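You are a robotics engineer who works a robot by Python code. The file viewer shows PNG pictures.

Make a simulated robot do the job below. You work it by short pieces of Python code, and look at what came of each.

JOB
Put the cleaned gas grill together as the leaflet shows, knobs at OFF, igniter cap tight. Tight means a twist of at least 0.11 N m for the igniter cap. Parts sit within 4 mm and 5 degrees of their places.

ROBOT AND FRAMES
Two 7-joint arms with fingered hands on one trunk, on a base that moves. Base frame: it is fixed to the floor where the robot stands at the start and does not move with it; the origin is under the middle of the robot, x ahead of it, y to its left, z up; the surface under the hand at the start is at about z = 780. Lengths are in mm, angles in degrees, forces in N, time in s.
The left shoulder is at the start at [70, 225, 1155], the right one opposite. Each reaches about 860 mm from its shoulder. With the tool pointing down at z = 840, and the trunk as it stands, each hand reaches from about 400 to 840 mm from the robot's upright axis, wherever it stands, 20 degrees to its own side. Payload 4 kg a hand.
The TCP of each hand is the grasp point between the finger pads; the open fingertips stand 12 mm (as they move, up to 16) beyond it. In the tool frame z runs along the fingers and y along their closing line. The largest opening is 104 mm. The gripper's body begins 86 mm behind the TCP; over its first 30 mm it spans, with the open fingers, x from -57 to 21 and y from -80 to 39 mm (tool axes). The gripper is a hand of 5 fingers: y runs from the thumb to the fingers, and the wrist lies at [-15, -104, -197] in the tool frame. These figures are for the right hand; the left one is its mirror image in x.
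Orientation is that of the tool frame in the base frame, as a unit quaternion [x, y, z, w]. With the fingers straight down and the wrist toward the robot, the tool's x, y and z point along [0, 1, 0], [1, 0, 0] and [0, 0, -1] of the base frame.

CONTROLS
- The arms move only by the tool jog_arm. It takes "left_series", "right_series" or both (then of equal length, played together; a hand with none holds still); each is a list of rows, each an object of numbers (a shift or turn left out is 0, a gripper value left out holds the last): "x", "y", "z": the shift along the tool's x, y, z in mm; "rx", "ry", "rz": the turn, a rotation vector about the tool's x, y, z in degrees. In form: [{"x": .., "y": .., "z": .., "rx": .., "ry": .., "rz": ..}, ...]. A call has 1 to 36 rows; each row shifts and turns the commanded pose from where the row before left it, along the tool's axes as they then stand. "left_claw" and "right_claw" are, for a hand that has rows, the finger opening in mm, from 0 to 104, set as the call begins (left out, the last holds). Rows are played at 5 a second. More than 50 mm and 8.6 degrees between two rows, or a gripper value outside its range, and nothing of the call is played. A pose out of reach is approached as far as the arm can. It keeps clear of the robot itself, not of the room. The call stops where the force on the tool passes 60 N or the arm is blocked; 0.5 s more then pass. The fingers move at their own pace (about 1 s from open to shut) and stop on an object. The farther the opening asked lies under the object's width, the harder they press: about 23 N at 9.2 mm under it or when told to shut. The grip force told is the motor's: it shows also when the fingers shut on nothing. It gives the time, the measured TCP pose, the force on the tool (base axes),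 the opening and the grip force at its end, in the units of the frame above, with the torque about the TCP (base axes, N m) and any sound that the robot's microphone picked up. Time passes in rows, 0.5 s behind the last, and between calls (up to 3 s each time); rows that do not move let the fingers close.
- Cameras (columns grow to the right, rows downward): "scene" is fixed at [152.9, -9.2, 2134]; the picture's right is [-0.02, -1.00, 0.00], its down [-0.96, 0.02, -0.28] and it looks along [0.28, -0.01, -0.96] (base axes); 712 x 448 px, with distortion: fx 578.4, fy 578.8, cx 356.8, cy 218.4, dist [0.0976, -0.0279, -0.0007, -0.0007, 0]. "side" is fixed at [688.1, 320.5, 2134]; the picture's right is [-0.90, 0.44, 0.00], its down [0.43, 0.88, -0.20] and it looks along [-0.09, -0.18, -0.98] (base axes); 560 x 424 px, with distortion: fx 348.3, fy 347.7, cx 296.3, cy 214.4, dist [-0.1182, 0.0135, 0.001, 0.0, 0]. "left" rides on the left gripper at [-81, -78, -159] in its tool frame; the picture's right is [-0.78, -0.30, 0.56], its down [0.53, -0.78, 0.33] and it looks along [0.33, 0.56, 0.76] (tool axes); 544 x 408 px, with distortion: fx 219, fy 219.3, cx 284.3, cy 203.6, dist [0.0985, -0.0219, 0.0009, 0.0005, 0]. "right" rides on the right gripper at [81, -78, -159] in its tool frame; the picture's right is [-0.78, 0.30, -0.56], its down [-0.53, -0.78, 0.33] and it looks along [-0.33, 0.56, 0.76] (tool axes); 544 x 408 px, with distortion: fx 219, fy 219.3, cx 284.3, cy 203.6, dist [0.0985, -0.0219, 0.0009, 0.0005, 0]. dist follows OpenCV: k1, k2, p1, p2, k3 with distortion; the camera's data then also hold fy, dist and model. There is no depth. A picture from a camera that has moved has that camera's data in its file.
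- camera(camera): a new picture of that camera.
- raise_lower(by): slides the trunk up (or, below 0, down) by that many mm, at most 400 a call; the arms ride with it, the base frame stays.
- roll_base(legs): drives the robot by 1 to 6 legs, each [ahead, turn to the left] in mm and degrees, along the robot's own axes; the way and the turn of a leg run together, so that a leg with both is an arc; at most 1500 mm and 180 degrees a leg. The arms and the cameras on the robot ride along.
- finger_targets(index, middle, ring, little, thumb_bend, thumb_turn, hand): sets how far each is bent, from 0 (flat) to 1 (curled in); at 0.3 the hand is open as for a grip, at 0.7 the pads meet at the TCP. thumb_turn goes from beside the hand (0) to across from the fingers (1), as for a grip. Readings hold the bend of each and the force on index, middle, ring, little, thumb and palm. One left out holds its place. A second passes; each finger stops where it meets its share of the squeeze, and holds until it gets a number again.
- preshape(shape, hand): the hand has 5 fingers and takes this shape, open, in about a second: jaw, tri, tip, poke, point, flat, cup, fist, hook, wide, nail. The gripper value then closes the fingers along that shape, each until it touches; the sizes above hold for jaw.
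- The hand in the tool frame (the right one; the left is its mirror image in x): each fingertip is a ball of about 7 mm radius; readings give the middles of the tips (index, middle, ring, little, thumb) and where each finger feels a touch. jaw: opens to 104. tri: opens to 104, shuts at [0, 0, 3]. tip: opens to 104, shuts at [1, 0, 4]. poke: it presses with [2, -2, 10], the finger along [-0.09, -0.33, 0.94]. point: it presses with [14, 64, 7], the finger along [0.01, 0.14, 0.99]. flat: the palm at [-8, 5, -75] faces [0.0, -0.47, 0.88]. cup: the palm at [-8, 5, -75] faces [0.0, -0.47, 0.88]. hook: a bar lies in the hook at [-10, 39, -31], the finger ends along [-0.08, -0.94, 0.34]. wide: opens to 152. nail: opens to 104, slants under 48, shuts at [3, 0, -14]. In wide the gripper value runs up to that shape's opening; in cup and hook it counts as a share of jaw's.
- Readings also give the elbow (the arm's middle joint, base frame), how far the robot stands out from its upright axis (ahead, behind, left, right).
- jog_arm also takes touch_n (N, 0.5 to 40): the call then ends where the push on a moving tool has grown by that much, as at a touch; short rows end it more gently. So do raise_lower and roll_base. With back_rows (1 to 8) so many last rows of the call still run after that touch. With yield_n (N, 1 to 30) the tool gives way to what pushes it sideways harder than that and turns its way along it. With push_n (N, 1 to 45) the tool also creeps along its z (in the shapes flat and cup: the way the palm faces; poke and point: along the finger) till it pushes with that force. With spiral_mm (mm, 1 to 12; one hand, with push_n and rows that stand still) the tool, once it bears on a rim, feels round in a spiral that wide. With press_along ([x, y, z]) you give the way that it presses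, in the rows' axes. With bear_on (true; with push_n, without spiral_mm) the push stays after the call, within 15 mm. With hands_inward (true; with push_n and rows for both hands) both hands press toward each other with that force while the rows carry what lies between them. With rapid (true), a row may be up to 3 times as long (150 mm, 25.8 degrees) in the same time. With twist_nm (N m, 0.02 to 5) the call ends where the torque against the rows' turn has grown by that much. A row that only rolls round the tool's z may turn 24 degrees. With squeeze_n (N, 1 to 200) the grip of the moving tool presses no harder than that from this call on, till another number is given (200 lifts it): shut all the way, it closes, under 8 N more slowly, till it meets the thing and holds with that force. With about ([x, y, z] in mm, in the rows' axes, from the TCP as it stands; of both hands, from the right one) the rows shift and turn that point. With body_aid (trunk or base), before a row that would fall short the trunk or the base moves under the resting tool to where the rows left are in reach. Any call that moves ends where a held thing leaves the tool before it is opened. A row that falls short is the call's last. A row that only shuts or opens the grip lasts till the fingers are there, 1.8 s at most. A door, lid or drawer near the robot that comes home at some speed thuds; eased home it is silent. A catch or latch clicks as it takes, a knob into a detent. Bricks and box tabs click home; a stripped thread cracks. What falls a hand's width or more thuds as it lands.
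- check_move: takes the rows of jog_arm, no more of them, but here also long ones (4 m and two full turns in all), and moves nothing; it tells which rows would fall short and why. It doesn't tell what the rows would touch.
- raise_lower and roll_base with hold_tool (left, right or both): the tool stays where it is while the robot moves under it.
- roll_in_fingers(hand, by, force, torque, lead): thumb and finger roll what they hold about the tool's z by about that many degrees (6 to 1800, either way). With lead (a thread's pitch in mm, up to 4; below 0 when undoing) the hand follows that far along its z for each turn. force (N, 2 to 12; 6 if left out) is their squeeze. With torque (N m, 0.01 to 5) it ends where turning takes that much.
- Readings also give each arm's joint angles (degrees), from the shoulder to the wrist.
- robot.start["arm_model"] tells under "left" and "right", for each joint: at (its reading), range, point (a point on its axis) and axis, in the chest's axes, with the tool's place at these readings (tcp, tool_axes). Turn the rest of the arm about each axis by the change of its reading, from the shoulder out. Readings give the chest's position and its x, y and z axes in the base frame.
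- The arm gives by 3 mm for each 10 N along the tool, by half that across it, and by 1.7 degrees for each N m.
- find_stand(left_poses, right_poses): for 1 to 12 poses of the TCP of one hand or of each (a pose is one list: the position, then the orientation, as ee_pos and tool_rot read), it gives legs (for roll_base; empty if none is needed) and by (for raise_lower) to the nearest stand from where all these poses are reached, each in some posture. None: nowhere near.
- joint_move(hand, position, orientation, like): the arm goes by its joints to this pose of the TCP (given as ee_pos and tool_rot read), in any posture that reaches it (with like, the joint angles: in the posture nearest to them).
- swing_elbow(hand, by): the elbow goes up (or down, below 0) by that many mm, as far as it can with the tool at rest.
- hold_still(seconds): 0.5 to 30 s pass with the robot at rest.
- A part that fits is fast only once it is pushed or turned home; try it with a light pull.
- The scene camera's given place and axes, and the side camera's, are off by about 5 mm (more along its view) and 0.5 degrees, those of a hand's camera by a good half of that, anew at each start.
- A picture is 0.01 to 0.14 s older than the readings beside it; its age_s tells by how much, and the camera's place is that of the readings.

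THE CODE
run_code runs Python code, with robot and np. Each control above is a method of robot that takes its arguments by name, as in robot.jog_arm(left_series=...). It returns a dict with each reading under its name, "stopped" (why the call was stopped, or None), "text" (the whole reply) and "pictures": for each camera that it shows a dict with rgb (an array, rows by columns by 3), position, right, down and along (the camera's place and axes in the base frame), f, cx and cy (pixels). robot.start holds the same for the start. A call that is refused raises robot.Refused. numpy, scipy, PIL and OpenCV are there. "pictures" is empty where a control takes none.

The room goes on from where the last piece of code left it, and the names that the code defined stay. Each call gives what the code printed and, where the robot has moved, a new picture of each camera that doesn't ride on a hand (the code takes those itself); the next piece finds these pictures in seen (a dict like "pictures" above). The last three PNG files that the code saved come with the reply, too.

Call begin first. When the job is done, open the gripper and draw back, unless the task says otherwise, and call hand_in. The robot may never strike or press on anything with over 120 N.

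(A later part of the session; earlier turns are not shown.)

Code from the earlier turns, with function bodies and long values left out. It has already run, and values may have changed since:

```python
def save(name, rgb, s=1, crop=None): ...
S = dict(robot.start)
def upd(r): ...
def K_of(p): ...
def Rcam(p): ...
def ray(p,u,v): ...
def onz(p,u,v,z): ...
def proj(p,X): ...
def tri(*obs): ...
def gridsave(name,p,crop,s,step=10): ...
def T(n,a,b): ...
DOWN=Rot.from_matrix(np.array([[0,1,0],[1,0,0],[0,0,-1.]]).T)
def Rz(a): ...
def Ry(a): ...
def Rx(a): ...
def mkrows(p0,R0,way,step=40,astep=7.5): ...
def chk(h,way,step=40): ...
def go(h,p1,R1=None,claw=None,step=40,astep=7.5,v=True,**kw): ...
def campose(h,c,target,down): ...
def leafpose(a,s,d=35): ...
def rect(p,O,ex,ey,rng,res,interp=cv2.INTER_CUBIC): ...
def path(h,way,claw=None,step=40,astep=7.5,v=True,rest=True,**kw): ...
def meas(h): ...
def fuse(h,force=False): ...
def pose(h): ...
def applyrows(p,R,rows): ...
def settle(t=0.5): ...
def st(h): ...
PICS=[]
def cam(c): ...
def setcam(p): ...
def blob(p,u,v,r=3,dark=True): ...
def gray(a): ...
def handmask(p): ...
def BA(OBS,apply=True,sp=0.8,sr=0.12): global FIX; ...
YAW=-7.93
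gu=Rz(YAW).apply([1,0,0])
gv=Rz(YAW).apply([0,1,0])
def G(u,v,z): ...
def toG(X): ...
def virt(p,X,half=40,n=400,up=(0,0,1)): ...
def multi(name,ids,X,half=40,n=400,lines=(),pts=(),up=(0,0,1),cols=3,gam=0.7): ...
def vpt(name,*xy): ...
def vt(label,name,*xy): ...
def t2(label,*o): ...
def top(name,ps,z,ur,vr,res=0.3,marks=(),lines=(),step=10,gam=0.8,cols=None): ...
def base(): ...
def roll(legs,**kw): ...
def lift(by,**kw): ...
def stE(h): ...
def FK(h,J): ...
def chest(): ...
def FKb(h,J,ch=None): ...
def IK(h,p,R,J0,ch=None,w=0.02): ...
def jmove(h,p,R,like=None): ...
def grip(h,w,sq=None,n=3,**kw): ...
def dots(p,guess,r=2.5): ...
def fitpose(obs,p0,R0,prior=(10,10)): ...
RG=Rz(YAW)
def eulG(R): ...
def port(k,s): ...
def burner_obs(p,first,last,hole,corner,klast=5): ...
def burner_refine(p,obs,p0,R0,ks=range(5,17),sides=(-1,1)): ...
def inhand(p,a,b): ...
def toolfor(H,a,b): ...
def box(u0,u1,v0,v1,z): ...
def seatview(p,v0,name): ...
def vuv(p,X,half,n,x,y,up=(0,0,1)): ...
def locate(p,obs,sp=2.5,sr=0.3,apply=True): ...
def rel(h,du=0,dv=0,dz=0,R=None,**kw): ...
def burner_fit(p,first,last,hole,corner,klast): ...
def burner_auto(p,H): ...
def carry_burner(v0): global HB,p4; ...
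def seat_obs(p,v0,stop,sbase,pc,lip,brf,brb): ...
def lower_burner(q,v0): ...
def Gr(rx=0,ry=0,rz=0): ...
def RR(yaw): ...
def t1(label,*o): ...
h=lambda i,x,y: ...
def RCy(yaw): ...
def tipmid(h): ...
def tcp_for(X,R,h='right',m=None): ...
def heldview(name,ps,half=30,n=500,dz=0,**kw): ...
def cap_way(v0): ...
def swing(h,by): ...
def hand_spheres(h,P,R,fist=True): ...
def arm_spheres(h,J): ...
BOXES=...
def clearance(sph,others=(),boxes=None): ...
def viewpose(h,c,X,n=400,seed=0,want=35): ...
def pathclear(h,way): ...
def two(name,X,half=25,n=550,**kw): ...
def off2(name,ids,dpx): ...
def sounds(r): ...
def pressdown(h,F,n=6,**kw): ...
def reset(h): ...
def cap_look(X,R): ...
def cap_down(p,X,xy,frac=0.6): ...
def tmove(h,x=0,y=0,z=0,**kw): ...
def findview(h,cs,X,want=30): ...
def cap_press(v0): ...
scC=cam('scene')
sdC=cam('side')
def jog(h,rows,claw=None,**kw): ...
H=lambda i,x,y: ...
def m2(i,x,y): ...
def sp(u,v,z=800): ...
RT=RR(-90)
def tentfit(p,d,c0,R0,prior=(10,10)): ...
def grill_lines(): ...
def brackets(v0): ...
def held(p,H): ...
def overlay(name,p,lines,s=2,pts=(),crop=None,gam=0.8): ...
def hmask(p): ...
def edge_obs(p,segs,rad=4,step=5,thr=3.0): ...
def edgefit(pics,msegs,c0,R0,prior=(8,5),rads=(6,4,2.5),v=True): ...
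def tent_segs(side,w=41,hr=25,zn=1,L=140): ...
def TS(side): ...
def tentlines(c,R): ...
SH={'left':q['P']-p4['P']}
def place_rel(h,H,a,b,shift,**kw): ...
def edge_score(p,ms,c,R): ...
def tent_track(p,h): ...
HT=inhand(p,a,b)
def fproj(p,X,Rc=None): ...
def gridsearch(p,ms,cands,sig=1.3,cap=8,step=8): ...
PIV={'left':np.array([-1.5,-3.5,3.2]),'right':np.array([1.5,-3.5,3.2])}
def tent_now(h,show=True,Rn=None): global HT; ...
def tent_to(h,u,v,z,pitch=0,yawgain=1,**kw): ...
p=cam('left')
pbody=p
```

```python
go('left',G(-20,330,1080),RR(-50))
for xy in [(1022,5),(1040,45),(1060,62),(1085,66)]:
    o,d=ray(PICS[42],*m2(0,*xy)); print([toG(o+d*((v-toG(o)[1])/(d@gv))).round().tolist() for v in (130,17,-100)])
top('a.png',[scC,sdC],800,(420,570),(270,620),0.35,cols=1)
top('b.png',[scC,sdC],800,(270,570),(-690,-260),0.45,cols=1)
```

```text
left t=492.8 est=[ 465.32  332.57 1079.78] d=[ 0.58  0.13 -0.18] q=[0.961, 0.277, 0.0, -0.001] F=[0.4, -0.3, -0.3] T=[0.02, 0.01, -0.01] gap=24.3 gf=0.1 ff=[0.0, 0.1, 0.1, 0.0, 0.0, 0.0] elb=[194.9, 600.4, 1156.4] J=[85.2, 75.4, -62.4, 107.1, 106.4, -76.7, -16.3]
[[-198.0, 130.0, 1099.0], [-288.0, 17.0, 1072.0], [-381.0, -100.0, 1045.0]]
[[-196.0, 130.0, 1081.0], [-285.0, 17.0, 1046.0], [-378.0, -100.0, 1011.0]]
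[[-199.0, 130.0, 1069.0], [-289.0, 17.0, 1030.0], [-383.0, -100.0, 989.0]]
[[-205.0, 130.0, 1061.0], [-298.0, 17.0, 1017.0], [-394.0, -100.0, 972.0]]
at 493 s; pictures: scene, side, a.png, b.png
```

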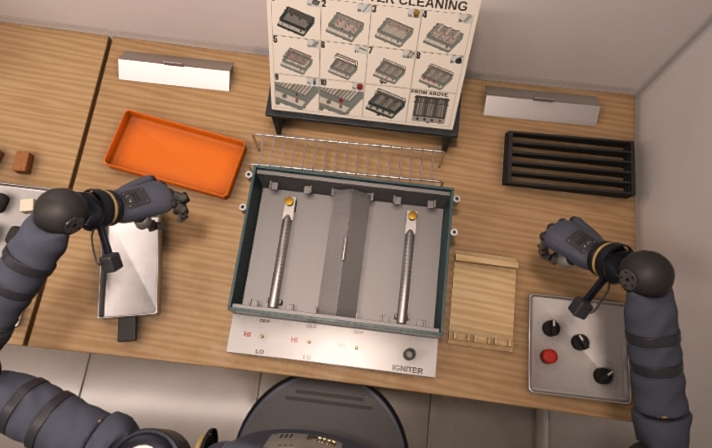

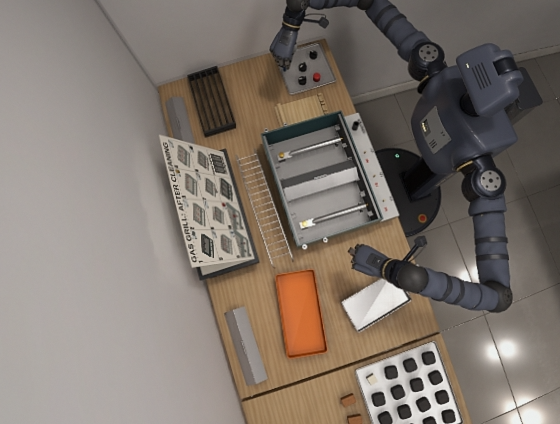

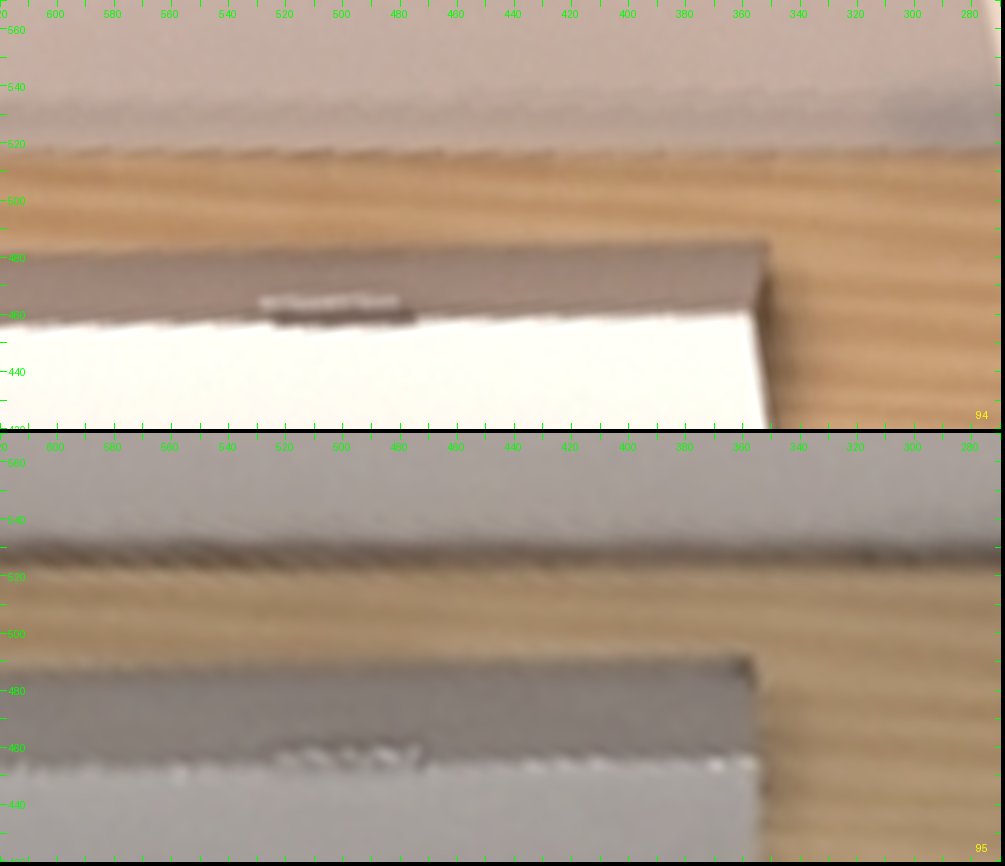

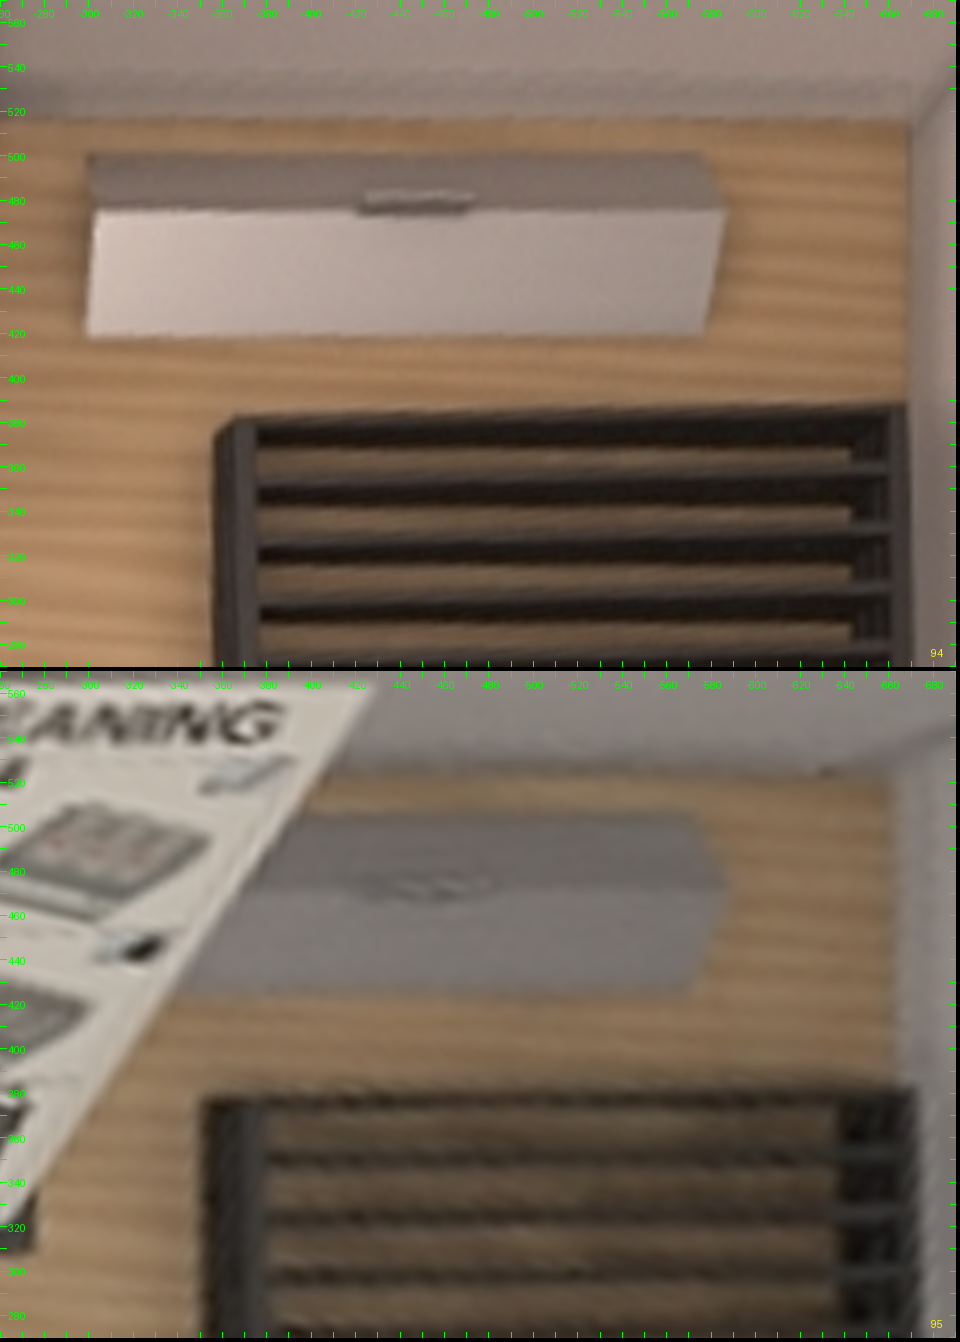

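```python
BOXES[5]=(525,900,-900,2000,0,2500)
for xy,uv in [((846,241),(399.5,172.5)),((919,279),(410.5,200.5)),((988,228),(429.5,195))]: t1('foot',H(pbody['id'],*xy),(sdC['id'],*uv))
def chest_at(u,v,hd,z=1152): return G(u,v,z),Rz(YAW+hd).as_matrix()
def test(h,poses,ch,J0):
    out=[]
    for P,R in poses:
        J,e=IK(h,P,R,np.array(J0,float),ch); pts=FKb(h,J,ch)[2]; print('   ',toG(P).round(),'err',round(e,1),J.round(),'elb',toG(pts[3]).round())
for st_ in [(-420,300,-50),(-400,330,-45),(-390,350,-35)]:
    print(st_); test('left',[(G(454,497,818),RR(0)),(G(440,497,1000),RR(0)),(G(0,141,1010),RR(-90)),(G(0,141,932),RR(-90))],chest_at(*st_),[75,50,-70,60,70,-60,0])
```

```text
foot G [-565.39  -84.05  231.95] [1.4, 1.4]
foot G [-559.85   93.08  242.44] [1.3, 1.3]
foot G [-682.2    97.4   241.78] [1.7, 1.7]
(-420, 300, -50)
    [454. 497. 818.] err 0.0 [ 57.  87. -84.  57.  85. -32.  30.] elb [  70.  577. 1133.]
    [ 440.  497. 1000.] err 0.0 [ 77.  95. -70.  68.  73. -63.  25.] elb [  44.  612. 1161.]
    [   0.  141. 1010.] err 0.0 [ 78.  80. -64. 138.  87. -66.  20.] elb [  93.  540. 1145.]
    [  0. 141. 932.] err 0.0 [ 68.  81. -73. 139.  72. -55.  21.] elb [  88.  547. 1132.]
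(-400, 330, -45)
    [454. 497. 818.] err 0.0 [ 58.  81. -78.  64.  69. -39.  42.] elb [  80.  626. 1119.]
    [ 440.  497. 1000.] err 0.0 [ 77.  88. -68.  74.  68. -67.  33.] elb [  62.  652. 1153.]
    [   0.  141. 1010.] err 0.0 [ 79.  63. -65. 134.  81. -71.  26.] elb [ 127.  524. 1129.]
    [  0. 141. 932.] err 0.0 [ 68.  64. -70. 135.  67. -63.  27.] elb [ 120.  536. 1098.]
(-390, 350, -35)
    [454. 497. 818.] err 0.0 [ 61.  64. -70.  62.  58. -48.  42.] elb [  79.  650. 1080.]
    [ 440.  497. 1000.] err 0.0 [ 79.  70. -66.  72.  61. -72.  36.] elb [  76.  670. 1136.]
    [   0.  141. 1010.] err 0.0 [ 81.  43. -69. 124.  77. -72.  25.] elb [ 124.  523. 1120.]
    [  0. 141. 932.] err 0.0 [ 71.  44. -73. 125.  66. -67.  24.] elb [ 115.  534. 1074.]
at 493 s; pictures: none, as the robot has not moved
```

```python
def rob(x,y,z):
    X,Y,hd=S['robot x, y, heading']; return np.array([X,Y,0])+Rz(hd).apply([x,y,z])
def Rrob(yaw): return Rz(S['robot x, y, heading'][2]+yaw)*DOWN
def tuck(h,z=1100,**kw):
    s=1 if h=='left' else -1; return go(h,rob(440,s*190,z),Rrob(-45*s),**kw)
tuck('right'); tuck('left'); print(S['stands out'])
def drive_to(u,v,hd,back=False):
    (u0,v0),h0=base(); d=np.hypot(u-u0,v-v0); a=np.degrees(np.arctan2(v-v0,u-u0))
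    if back: a=(a+360)%360-180; d=-d
    w=lambda x:(x+180)%360-180
    return [[0,w(a-h0)],[d,0],[0,w(hd-a)]]
legs=drive_to(-390,320,-35); print(legs)
r=roll(legs)
```

```text
right t=497.2 est=[ 358.77 -161.28 1100.6 ] d=[-0.57  1.38  0.8 ] q=[0.448, 0.894, -0.002, -0.001] F=[-0.2, -0.6, -0.9] T=[-0.01, 0.0, -0.02] gap=0.0 gf=8.0 ff=[0.0, 0.0, 0.0, 0.1, 0.1, 0.0] elb=[113.7, -451.3, 1159.2] J=[86.0, 62.7, -56.7, 122.8, 94.6, -80.6, 16.7]
left t=499.2 est=[ 413.55  213.66 1100.58] d=[ 0.15 -0.16  0.62] q=[0.949, 0.316, 0.001, 0.001] F=[0.2, -0.9, 0.3] T=[0.02, 0.01, 0.02] gap=24.3 gf=0.1 ff=[0.1, 0.0, 0.0, 0.1, 0.0, 0.1] elb=[246.6, 567.3, 1173.1] J=[89.2, 64.0, -62.0, 122.8, 95.0, -77.1, 15.8]
[505.0, 270.0, 589.0, 587.0]
base G [-495.26   17.54] heading G -0.2699999999999996 out [505.0, 270.0, 589.0, 587.0] chest [-52.4, 88.9, 1165.0]
[[0, np.float64(71.08209153087074)], [np.float64(320.25061701878), 0], [0, np.float64(-105.81209153087076)]]
base G [-394.87  323.92] heading G -34.27 out [505.0, 270.0, 588.0, 587.0] chest [88.6, 377.2, 1164.4]
at 510 s; pictures: scene, side
```

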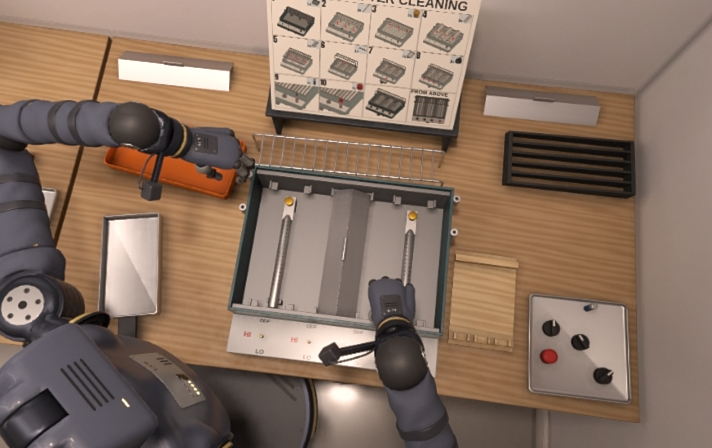

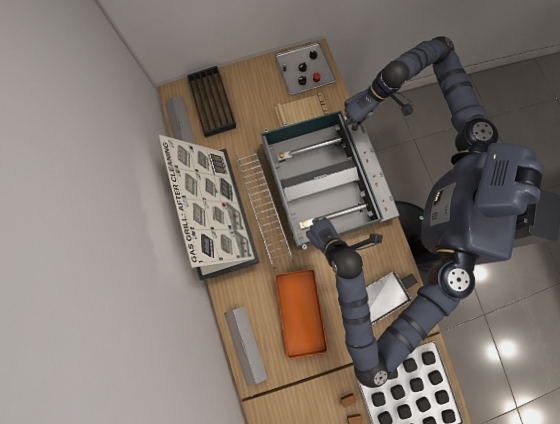

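```python
R2=RR(0.9)
way=[(G(330,470,1020),RR(-20)),(G(450,497,900),R2),(G(452,497,850),R2)]
t=chk('left',way+[(G(454,497,818),R2)]); print(t[:300])
if t.startswith('every'):
    path('left',way,claw=22,step=30); stE('left')
    p=cam('left'); c0,R0=G(454,497,780.5),RG*Rz(90.9); ms=TS(1)
    cands=[(c0+gu*du+gv*dv,R0*Rz(dy)) for du in range(-10,11,2) for dv in range(-10,11,2) for dy in np.arange(-3,3.1,1)]
    s=gridsearch(p,ms,cands); c,R=cands[int(np.argmax(s))]; a,b=edgefit(p,ms,c,R,prior=(4,1),rads=(4,3,2.5)); overlay('a.png',p,tentlines(a,b))
```

```text
every row is in reach
left fingertips at the last pose, as now bent (base frame): [[974.0, 422.0, 815.0], [976.0, 440.0, 815.0], [952.0, 459.0, 874.0], [953.0, 471.0, 881.0], [935.0, 436.0, 816.0]]
left t=517.5 est=[955.83 434.   849.74] d=[ 0.37  0.7  -0.14] q=[0.748, 0.664, -0.001, 0.001] F=[-0.4, -0.1, -0.1] T=[0.02, 0.04, -0.02] gap=21.9 gf=0.1 ff=[0.0, 0.0, 0.0, 0.1, 0.0, 0.1] elb=[594.5, 622.0, 1102.0] J=[67.2, 66.0, -75.5, 60.1, 62.8, -48.4, 38.8]
   elbow G [  68.69  634.75 1102.  ] out [654.0, 270.0, 686.0, 586.0]
fit [454.88 498.09 780.56] [-0.39 -0.36 90.97] n 133 med 0.05 sd [0.11 0.2  0.29 0.2  0.27 0.07] {0: (56, 0.0), 1: (9, -0.0), 2: (9, 0.1), 3: (21, -0.0), 4: (8, -0.2), 5: (21, 0.0), 6: (9, 0.0)}
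at 518 s; pictures: scene, side, a.png
```

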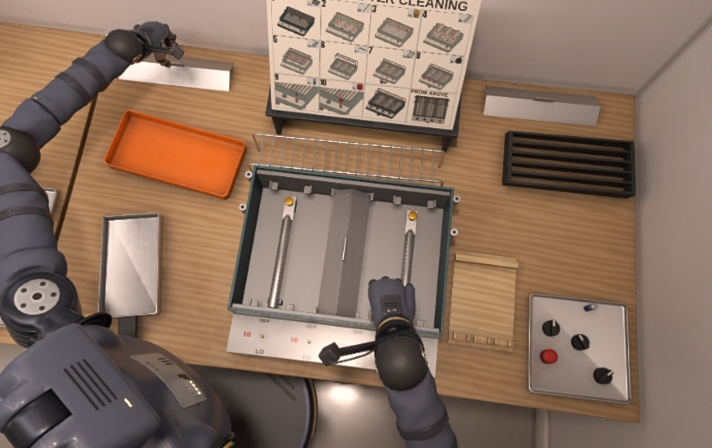

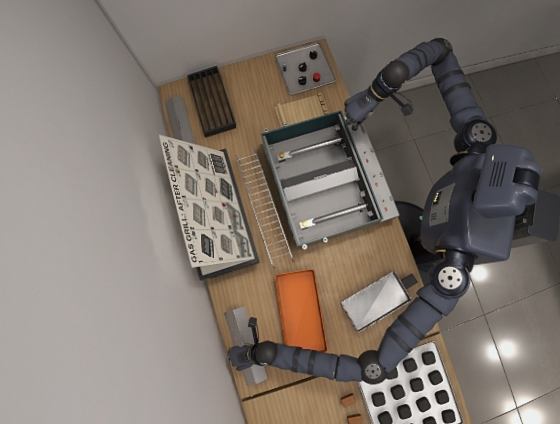

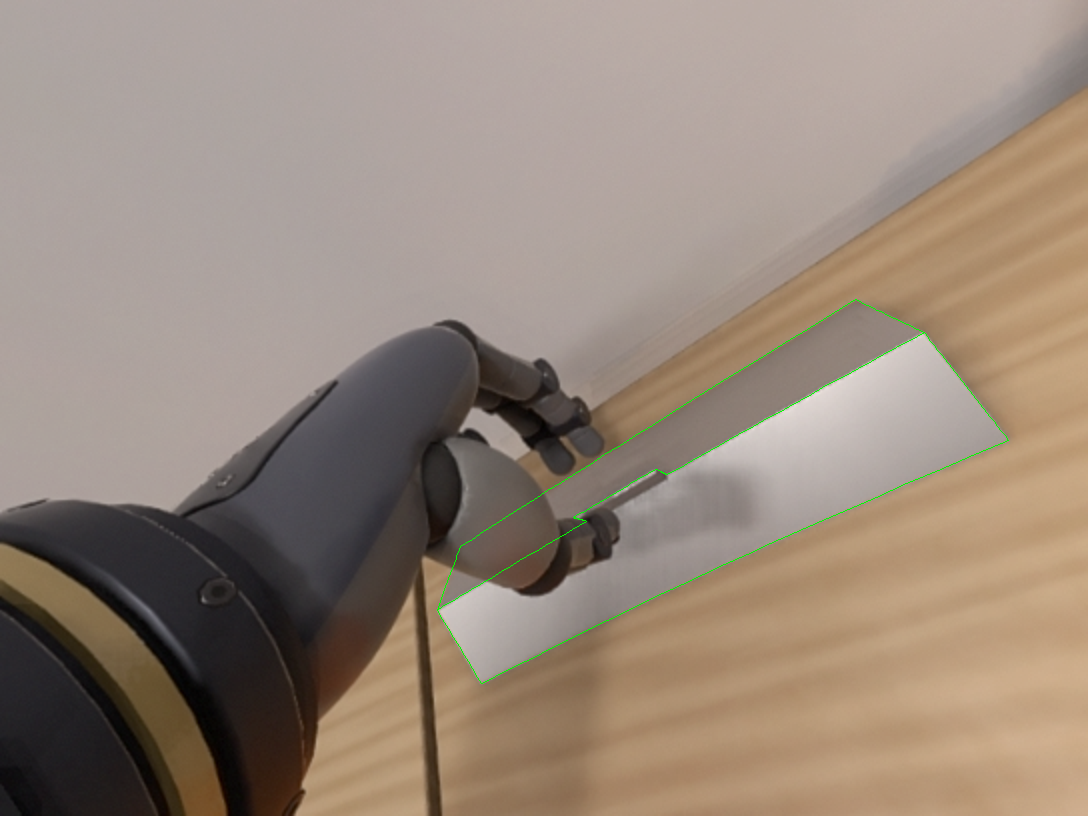

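```python
g=toG(a)
r=go('left',G(g[0]+2,g[1],g[2]+38.2),R2,step=5,touch_n=4)
grip('left',0,200)
rel('left',-3,0,25,step=5)
p6,a,b=tent_now('left'); settle(1); p6,a,b=tent_now('left')
```

```text
left t=522.0 est=[959.99 432.03 818.99] d=[-0.19 -1.43  0.31] q=[0.748, 0.664, -0.001, 0.001] F=[-0.1, -0.1, 0.4] T=[-0.01, 0.01, -0.04] gap=21.9 gf=0.1 ff=[0.1, 0.1, 0.1, 0.0, 0.0, 0.1] elb=[594.6, 608.5, 1089.8] J=[64.3, 63.2, -75.5, 55.5, 63.0, -44.6, 38.2]
left t=525.1 est=[959.72 432.38 818.93] d=[-0.62  0.82 -0.13] q=[0.748, 0.664, -0.001, 0.001] F=[0.2, 0.0, 0.3] T=[0.01, -0.04, 0.02] gap=0.4 gf=23.2 ff=[9.9, 9.8, 0.0, 0.0, 19.8, 0.1] elb=[594.5, 610.7, 1088.1] J=[64.2, 63.5, -75.5, 56.0, 62.9, -44.6, 38.4]
   tips [[-5.4, 3.7, 3.1], [11.8, 4.5, 2.0], [25.2, -5.3, -64.9], [37.5, -5.2, -71.0], [0.6, -8.8, 1.9]]
left t=527.3 est=[956.59 433.02 844.59] d=[-0.39  0.58  1.71] q=[0.748, 0.664, -0.001, 0.001] F=[-0.3, -0.4, -2.8] T=[-0.01, 0.01, 0.0] gap=0.4 gf=23.1 ff=[9.9, 10.0, 0.0, 0.0, 19.7, 0.0] elb=[592.3, 619.1, 1101.0] J=[66.2, 65.8, -74.4, 59.8, 62.5, -48.4, 38.6]
fit [450.69 499.61 806.81] [ 2.41 -0.01 93.55] n 137 med 0.08 sd [0.1  0.19 0.25 0.17 0.25 0.07] {0: (56, 0.0), 1: (9, -0.0), 2: (9, 0.0), 3: (21, 0.0), 4: (12, -0.1), 5: (22, 0.1), 6: (8, 0.0)}
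   pivot [ 2.19 -1.2   2.81] {'RF': [503.5, 361.8, 806.4], 'LF': [420.4, 356.6, 809.9], 'LB': [403.1, 636.1, 809.9], 'RB': [486.1, 641.2, 806.4], 'MB': [445.7, 638.7, 835.1]}
fit [450.59 499.14 806.76] [ 2.78  0.25 90.63] n 133 med 0.05 sd [0.1  0.18 0.25 0.16 0.25 0.06] {0: (56, -0.0), 1: (9, 0.0), 2: (8, 0.0), 3: (21, 0.0), 4: (8, -0.1), 5: (22, 0.0), 6: (9, -0.0)}
   pivot [ 1.8  -1.07  2.87] {'RF': [496.3, 358.9, 806.7], 'LF': [413.1, 358.0, 810.7], 'LB': [410.0, 638.0, 809.5], 'RB': [493.2, 638.9, 805.4], 'MB': [452.9, 638.6, 834.4]}
at 529 s; pictures: scene, side, a.png
```

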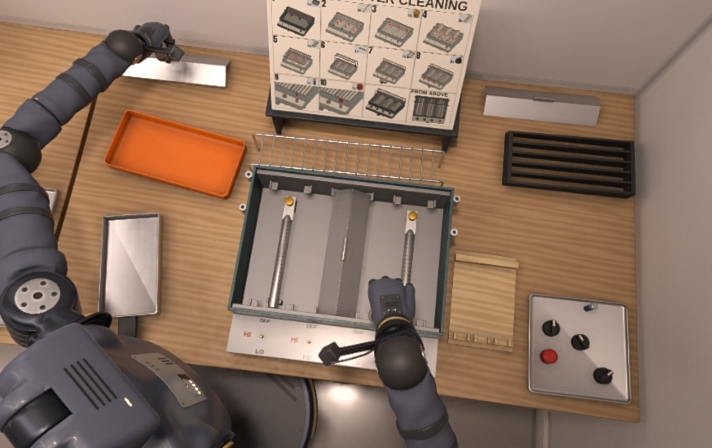

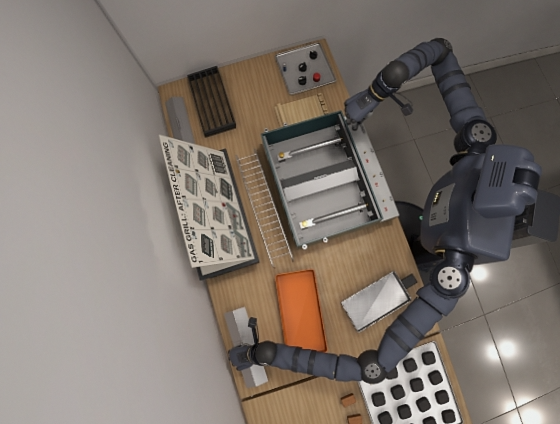

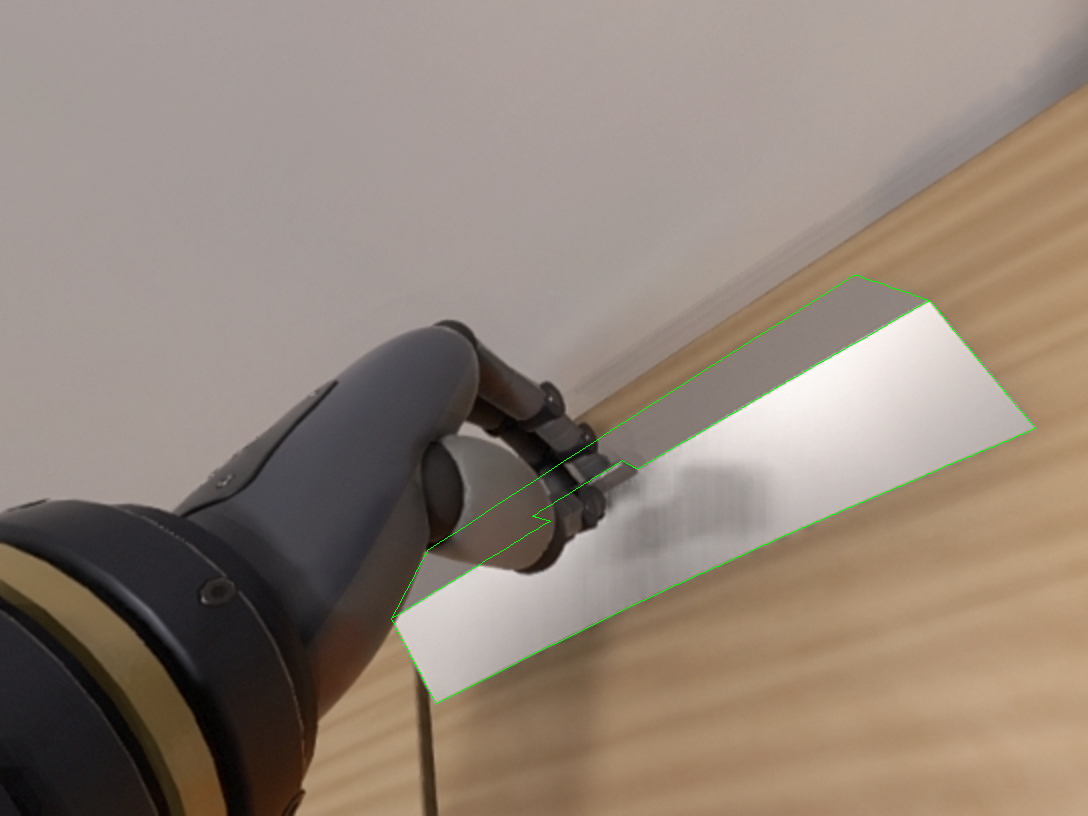

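```python
PIV['left']=np.array([1.5,-1.5,3.0])
tp,tR=toolfor(HT,G(0.5,141,965),RG)
way=[(G(400,490,920),R2),(G(230,440,1030),RR(-25)),(G(100,330,1035),RR(-80)),(tp+[0,0,30],tR),(tp,tR)]
t=chk('left',way+[(tp-[0,0,72],tR)]); print(t[:300])
if t.startswith('every'):
    path('left',way,step=20,astep=2.5); stE('left'); settle(1.5)
    SH['left']=np.zeros(3); p6,a,b=tent_now('left')
```

```text
every row is in reach
left fingertips at the last pose, as now bent (base frame): [[445.0, 141.0, 926.0], [462.0, 137.0, 926.0], [479.0, 147.0, 994.0], [491.0, 147.0, 1000.0], [457.0, 150.0, 927.0]]
left t=543.3 est=[ 455.25  142.5  1004.1 ] d=[-0.85  0.4   0.6 ] q=[0.998, -0.065, -0.002, 0.023] F=[-1.1, 0.0, -3.4] T=[0.0, 0.01, 0.01] gap=0.4 gf=22.8 ff=[9.0, 11.1, 0.1, 0.0, 20.1, 0.1] elb=[616.3, 526.4, 1127.7] J=[79.7, 49.9, -71.1, 128.9, 76.1, -66.1, 24.2]
   elbow G [ 103.47  543.07 1127.7 ] out [502.0, 270.0, 537.0, 587.0]
fit [ -1.69 142.98 966.45] [ 2.43 -0.18  2.9 ] n 136 med 0.07 sd [0.21 0.12 0.25 0.24 0.18 0.08] {0: (56, -0.0), 1: (9, -0.1), 2: (9, -0.0), 3: (21, 0.0), 4: (10, 0.0), 5: (22, -0.1), 6: (9, -0.2)}
   pivot [ 1.37 -0.99  2.64] {'RF': [-139.4, 94.3, 965.3], 'LF': [-143.6, 177.4, 968.8], 'LB': [136.0, 191.6, 969.6], 'RB': [140.2, 108.5, 966.1], 'MB': [138.1, 148.9, 994.9]}
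at 545 s; pictures: scene, side, a.png
```

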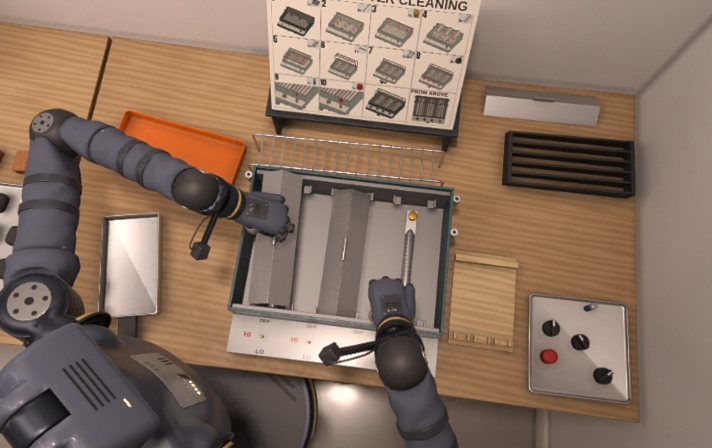

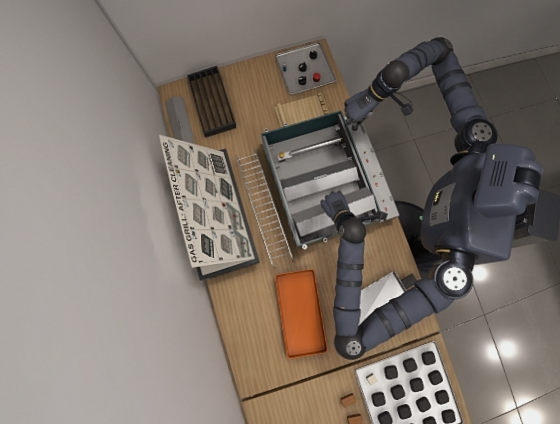

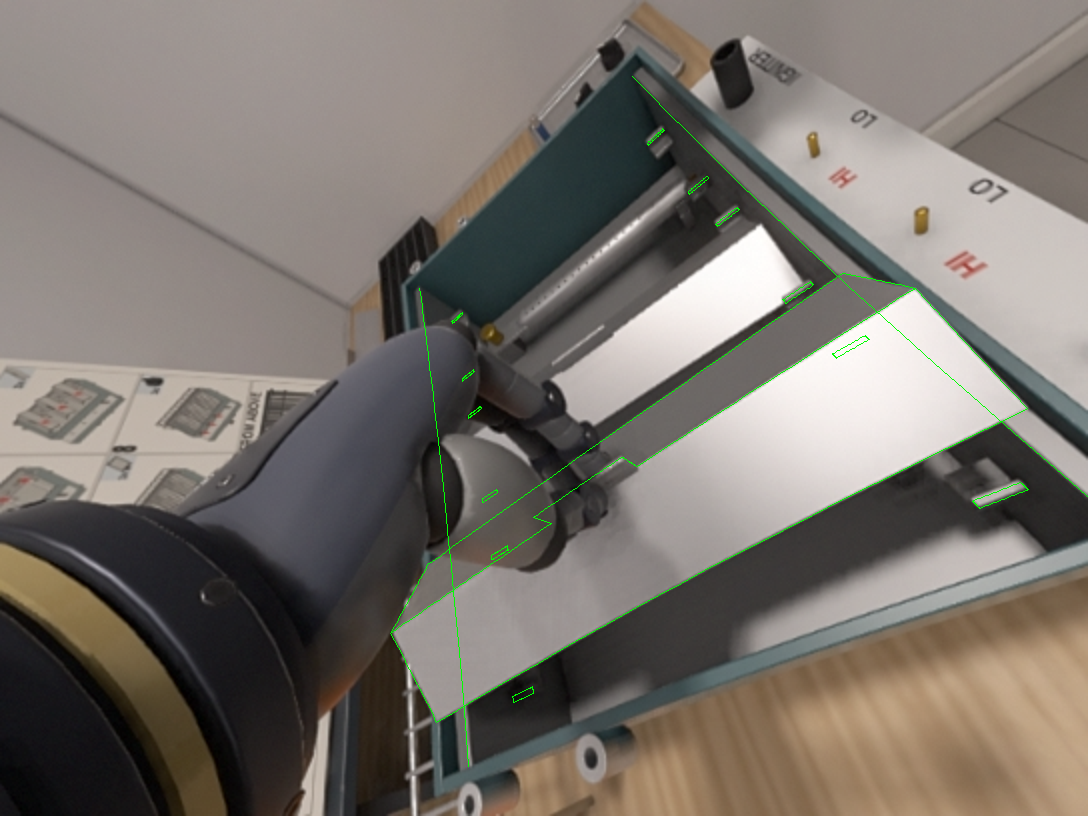

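```python
tent_now('left')
```

```text
fit [ -1.83 143.04 966.49] [ 2.28 -0.39  3.87] n 136 med 0.06 sd [0.21 0.11 0.24 0.24 0.18 0.08] {0: (56, -0.0), 1: (9, 0.0), 2: (9, -0.0), 3: (22, -0.0), 4: (12, 0.0), 5: (21, -0.1), 6: (7, -0.2)}
   pivot [ 1.11 -1.14  2.6 ] {'RF': [-138.7, 92.0, 964.9], 'LF': [-144.3, 175.1, 968.2], 'LB': [135.0, 194.0, 970.1], 'RB': [140.7, 110.9, 966.8], 'MB': [137.7, 151.4, 995.4]}
at 547 s; pictures: a.png
```

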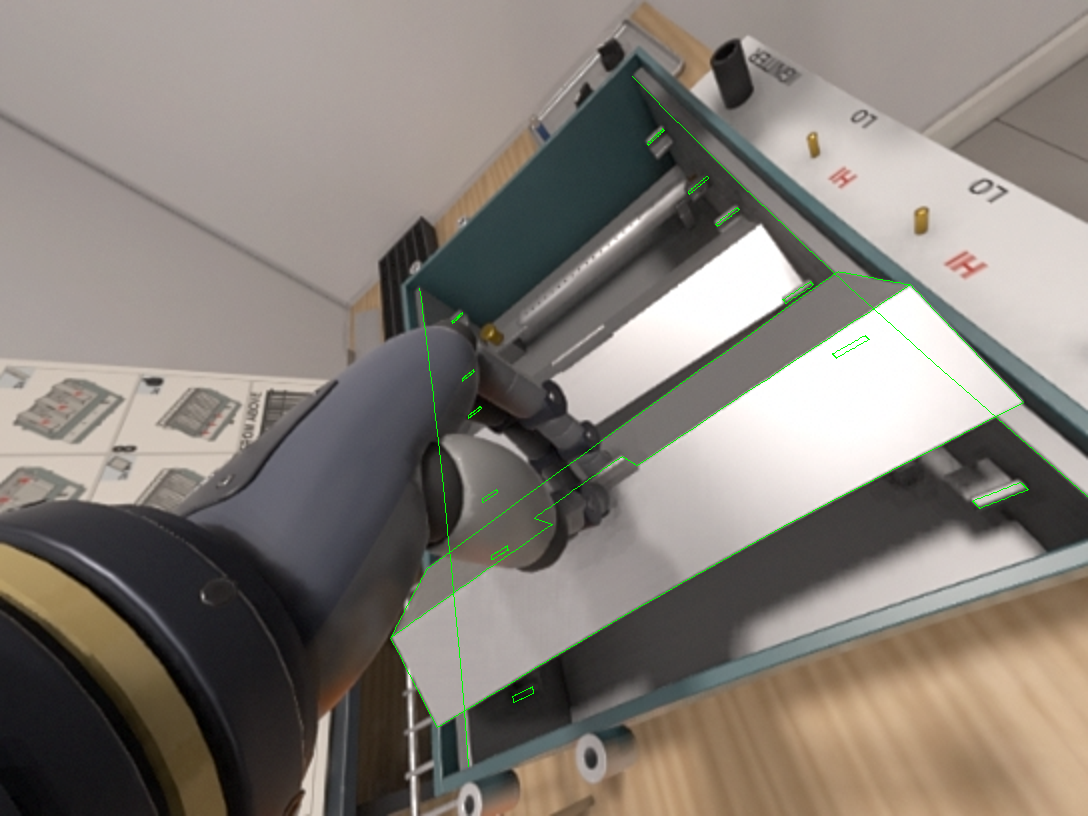

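```python
r=tent_to('left',0.7,141,957,pitch=2.5,yawgain=0.9,step=3,astep=0.7,touch_n=2.5)
tent_now('left')
```

```text
left t=551.6 est=[459.37 141.61 993.81] d=[-0.07  0.19 -1.21] q=[0.994, -0.097, -0.026, 0.042] F=[0.1, -0.2, -2.6] T=[0.01, -0.01, 0.04] gap=0.4 gf=23.2 ff=[9.7, 10.0, 0.0, 0.0, 19.6, 0.0] elb=[614.3, 540.0, 1114.5] J=[76.2, 52.2, -70.5, 126.7, 79.8, -60.5, 16.1]
fit [  1.67 141.26 955.91] [0.42 2.03 1.09] n 139 med 0.06 sd [0.23 0.12 0.22 0.24 0.17 0.09] {0: (55, -0.0), 1: (9, 0.1), 2: (9, -0.1), 3: (22, -0.0), 4: (13, 0.0), 5: (22, -0.1), 6: (9, -0.1)}
   pivot [ 1.88 -1.08  2.75] {'RF': [-137.4, 97.0, 961.6], 'LF': [-139.0, 180.2, 962.2], 'LB': [140.8, 185.6, 952.2], 'RB': [142.4, 102.3, 951.6], 'MB': [142.6, 143.7, 978.9]}
at 552 s; pictures: scene, side, a.png
```

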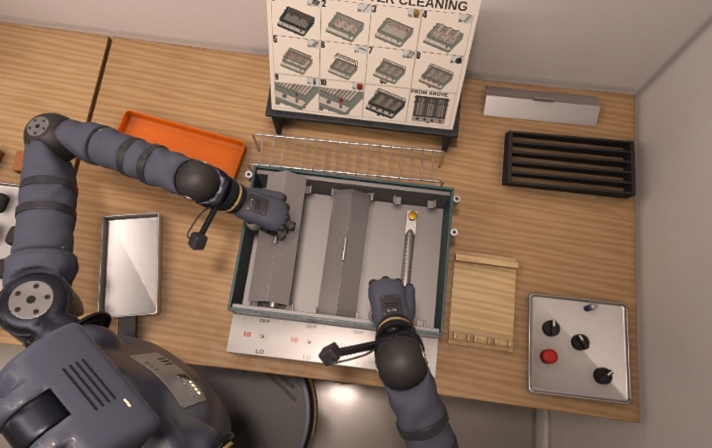

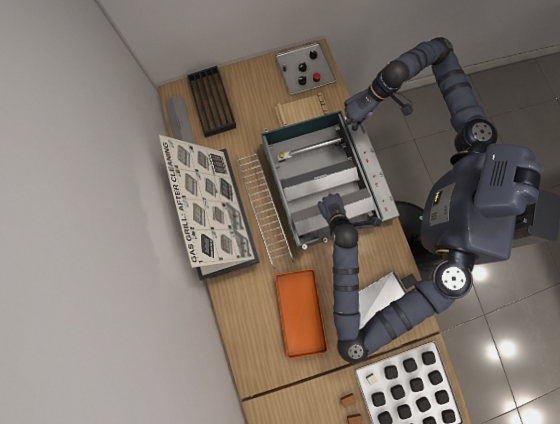

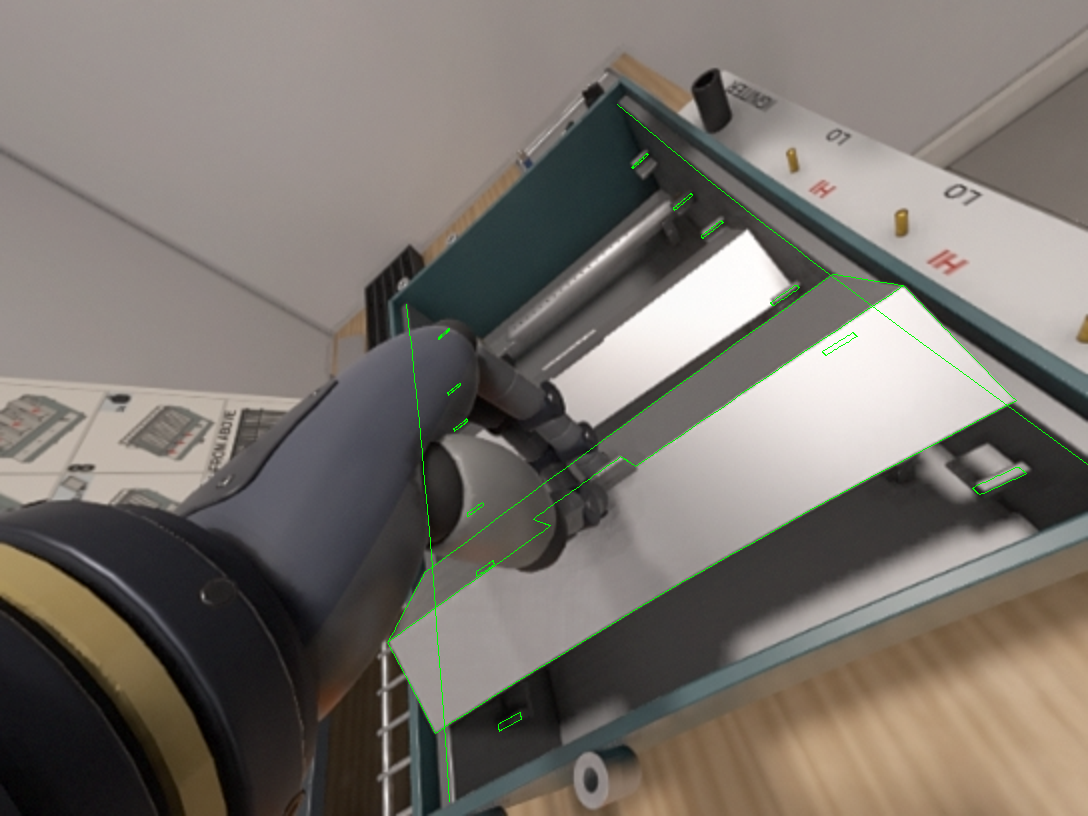

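```python
r=tent_to('left',0.2,141,930,pitch=2.5,yawgain=0.8,step=3,astep=0.7,touch_n=2.5)
print(r['stopped'])
tent_now('left')
```

```text
left t=556.6 est=[458.21 142.13 967.56] d=[-0.01  0.67 -0.66] q=[0.993, -0.105, -0.032, 0.045] F=[-0.7, -1.0, -3.0] T=[0.03, 0.04, 0.02] gap=0.4 gf=23.3 ff=[9.7, 9.3, 0.1, 0.0, 19.0, 0.1] elb=[614.6, 550.6, 1103.2] J=[74.4, 53.0, -73.4, 126.5, 78.1, -56.6, 14.4]
None
fit [  1.25 141.43 929.55] [ 0.    2.35 -0.35] n 140 med 0.06 sd [0.23 0.11 0.22 0.24 0.17 0.09] {0: (56, -0.0), 1: (9, -0.2), 2: (9, -0.1), 3: (22, 0.0), 4: (13, 0.1), 5: (22, -0.0), 6: (9, -0.1)}
   pivot [ 2.89 -1.22  2.78] {'RF': [-138.8, 100.6, 936.3], 'LF': [-138.3, 183.9, 936.3], 'LB': [141.4, 182.2, 924.8], 'RB': [140.9, 98.9, 924.8], 'MB': [142.3, 140.6, 951.8]}
at 557 s; pictures: scene, side, a.png
```

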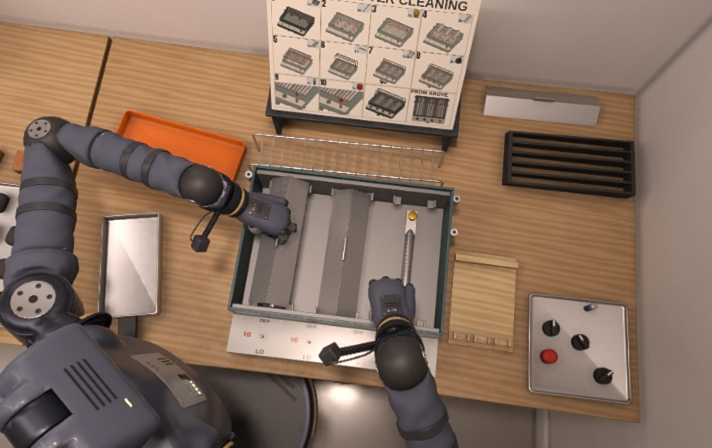

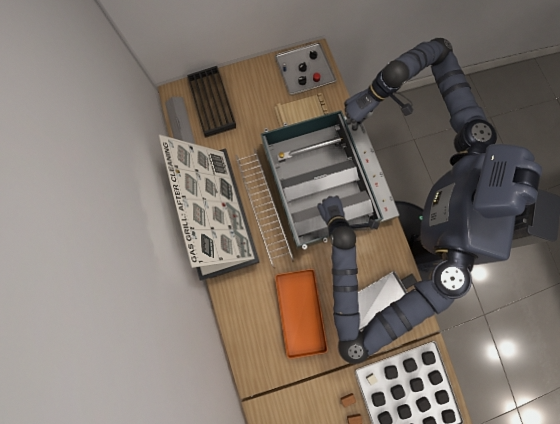

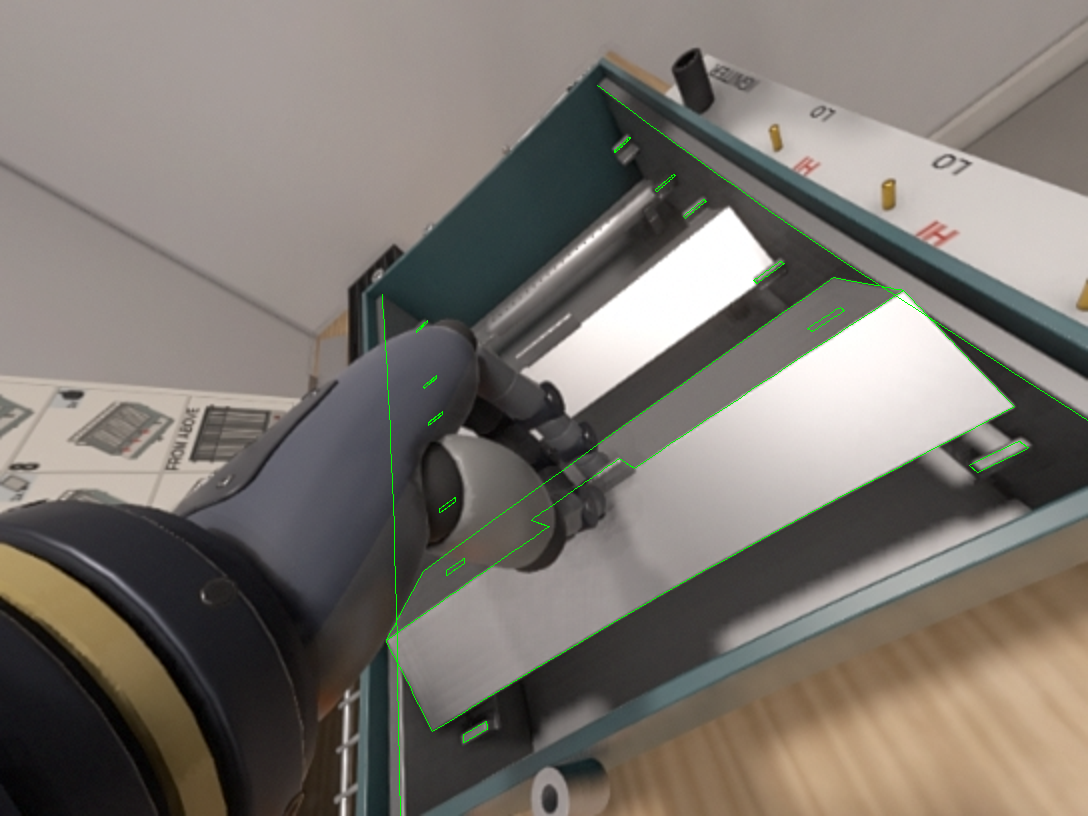

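```python
r=tent_to('left',0.0,141,908,pitch=0.3,yawgain=0.8,step=3,astep=0.5,touch_n=2.5)
print(r['stopped'])
tent_now('left')
```

```text
left t=561.4 est=[455.4  142.02 945.36] d=[-0.4  -0.12 -1.36] q=[0.994, -0.102, -0.012, 0.045] F=[0.7, 0.7, -3.5] T=[0.03, 0.02, 0.02] gap=0.4 gf=23.4 ff=[8.6, 10.8, 0.0, 0.1, 19.4, 0.1] elb=[611.3, 544.0, 1099.9] J=[72.2, 52.4, -75.1, 127.8, 71.4, -55.9, 16.6]
None
fit [ -3.38 140.04 906.93] [-2.76  1.47  1.45] n 137 med 0.04 sd [0.21 0.11 0.21 0.24 0.16 0.09] {0: (56, -0.0), 1: (9, -0.0), 2: (9, -0.0), 3: (21, -0.0), 4: (12, 0.0), 5: (21, -0.0), 6: (9, -0.2)}
   pivot [ 0.29 -1.92  3.3 ] {'RF': [-142.2, 95.0, 913.5], 'LF': [-144.4, 178.1, 909.5], 'LB': [135.4, 185.2, 902.3], 'RB': [137.7, 102.0, 906.4], 'MB': [137.2, 144.9, 931.3]}
at 561 s; pictures: scene, side, a.png
```

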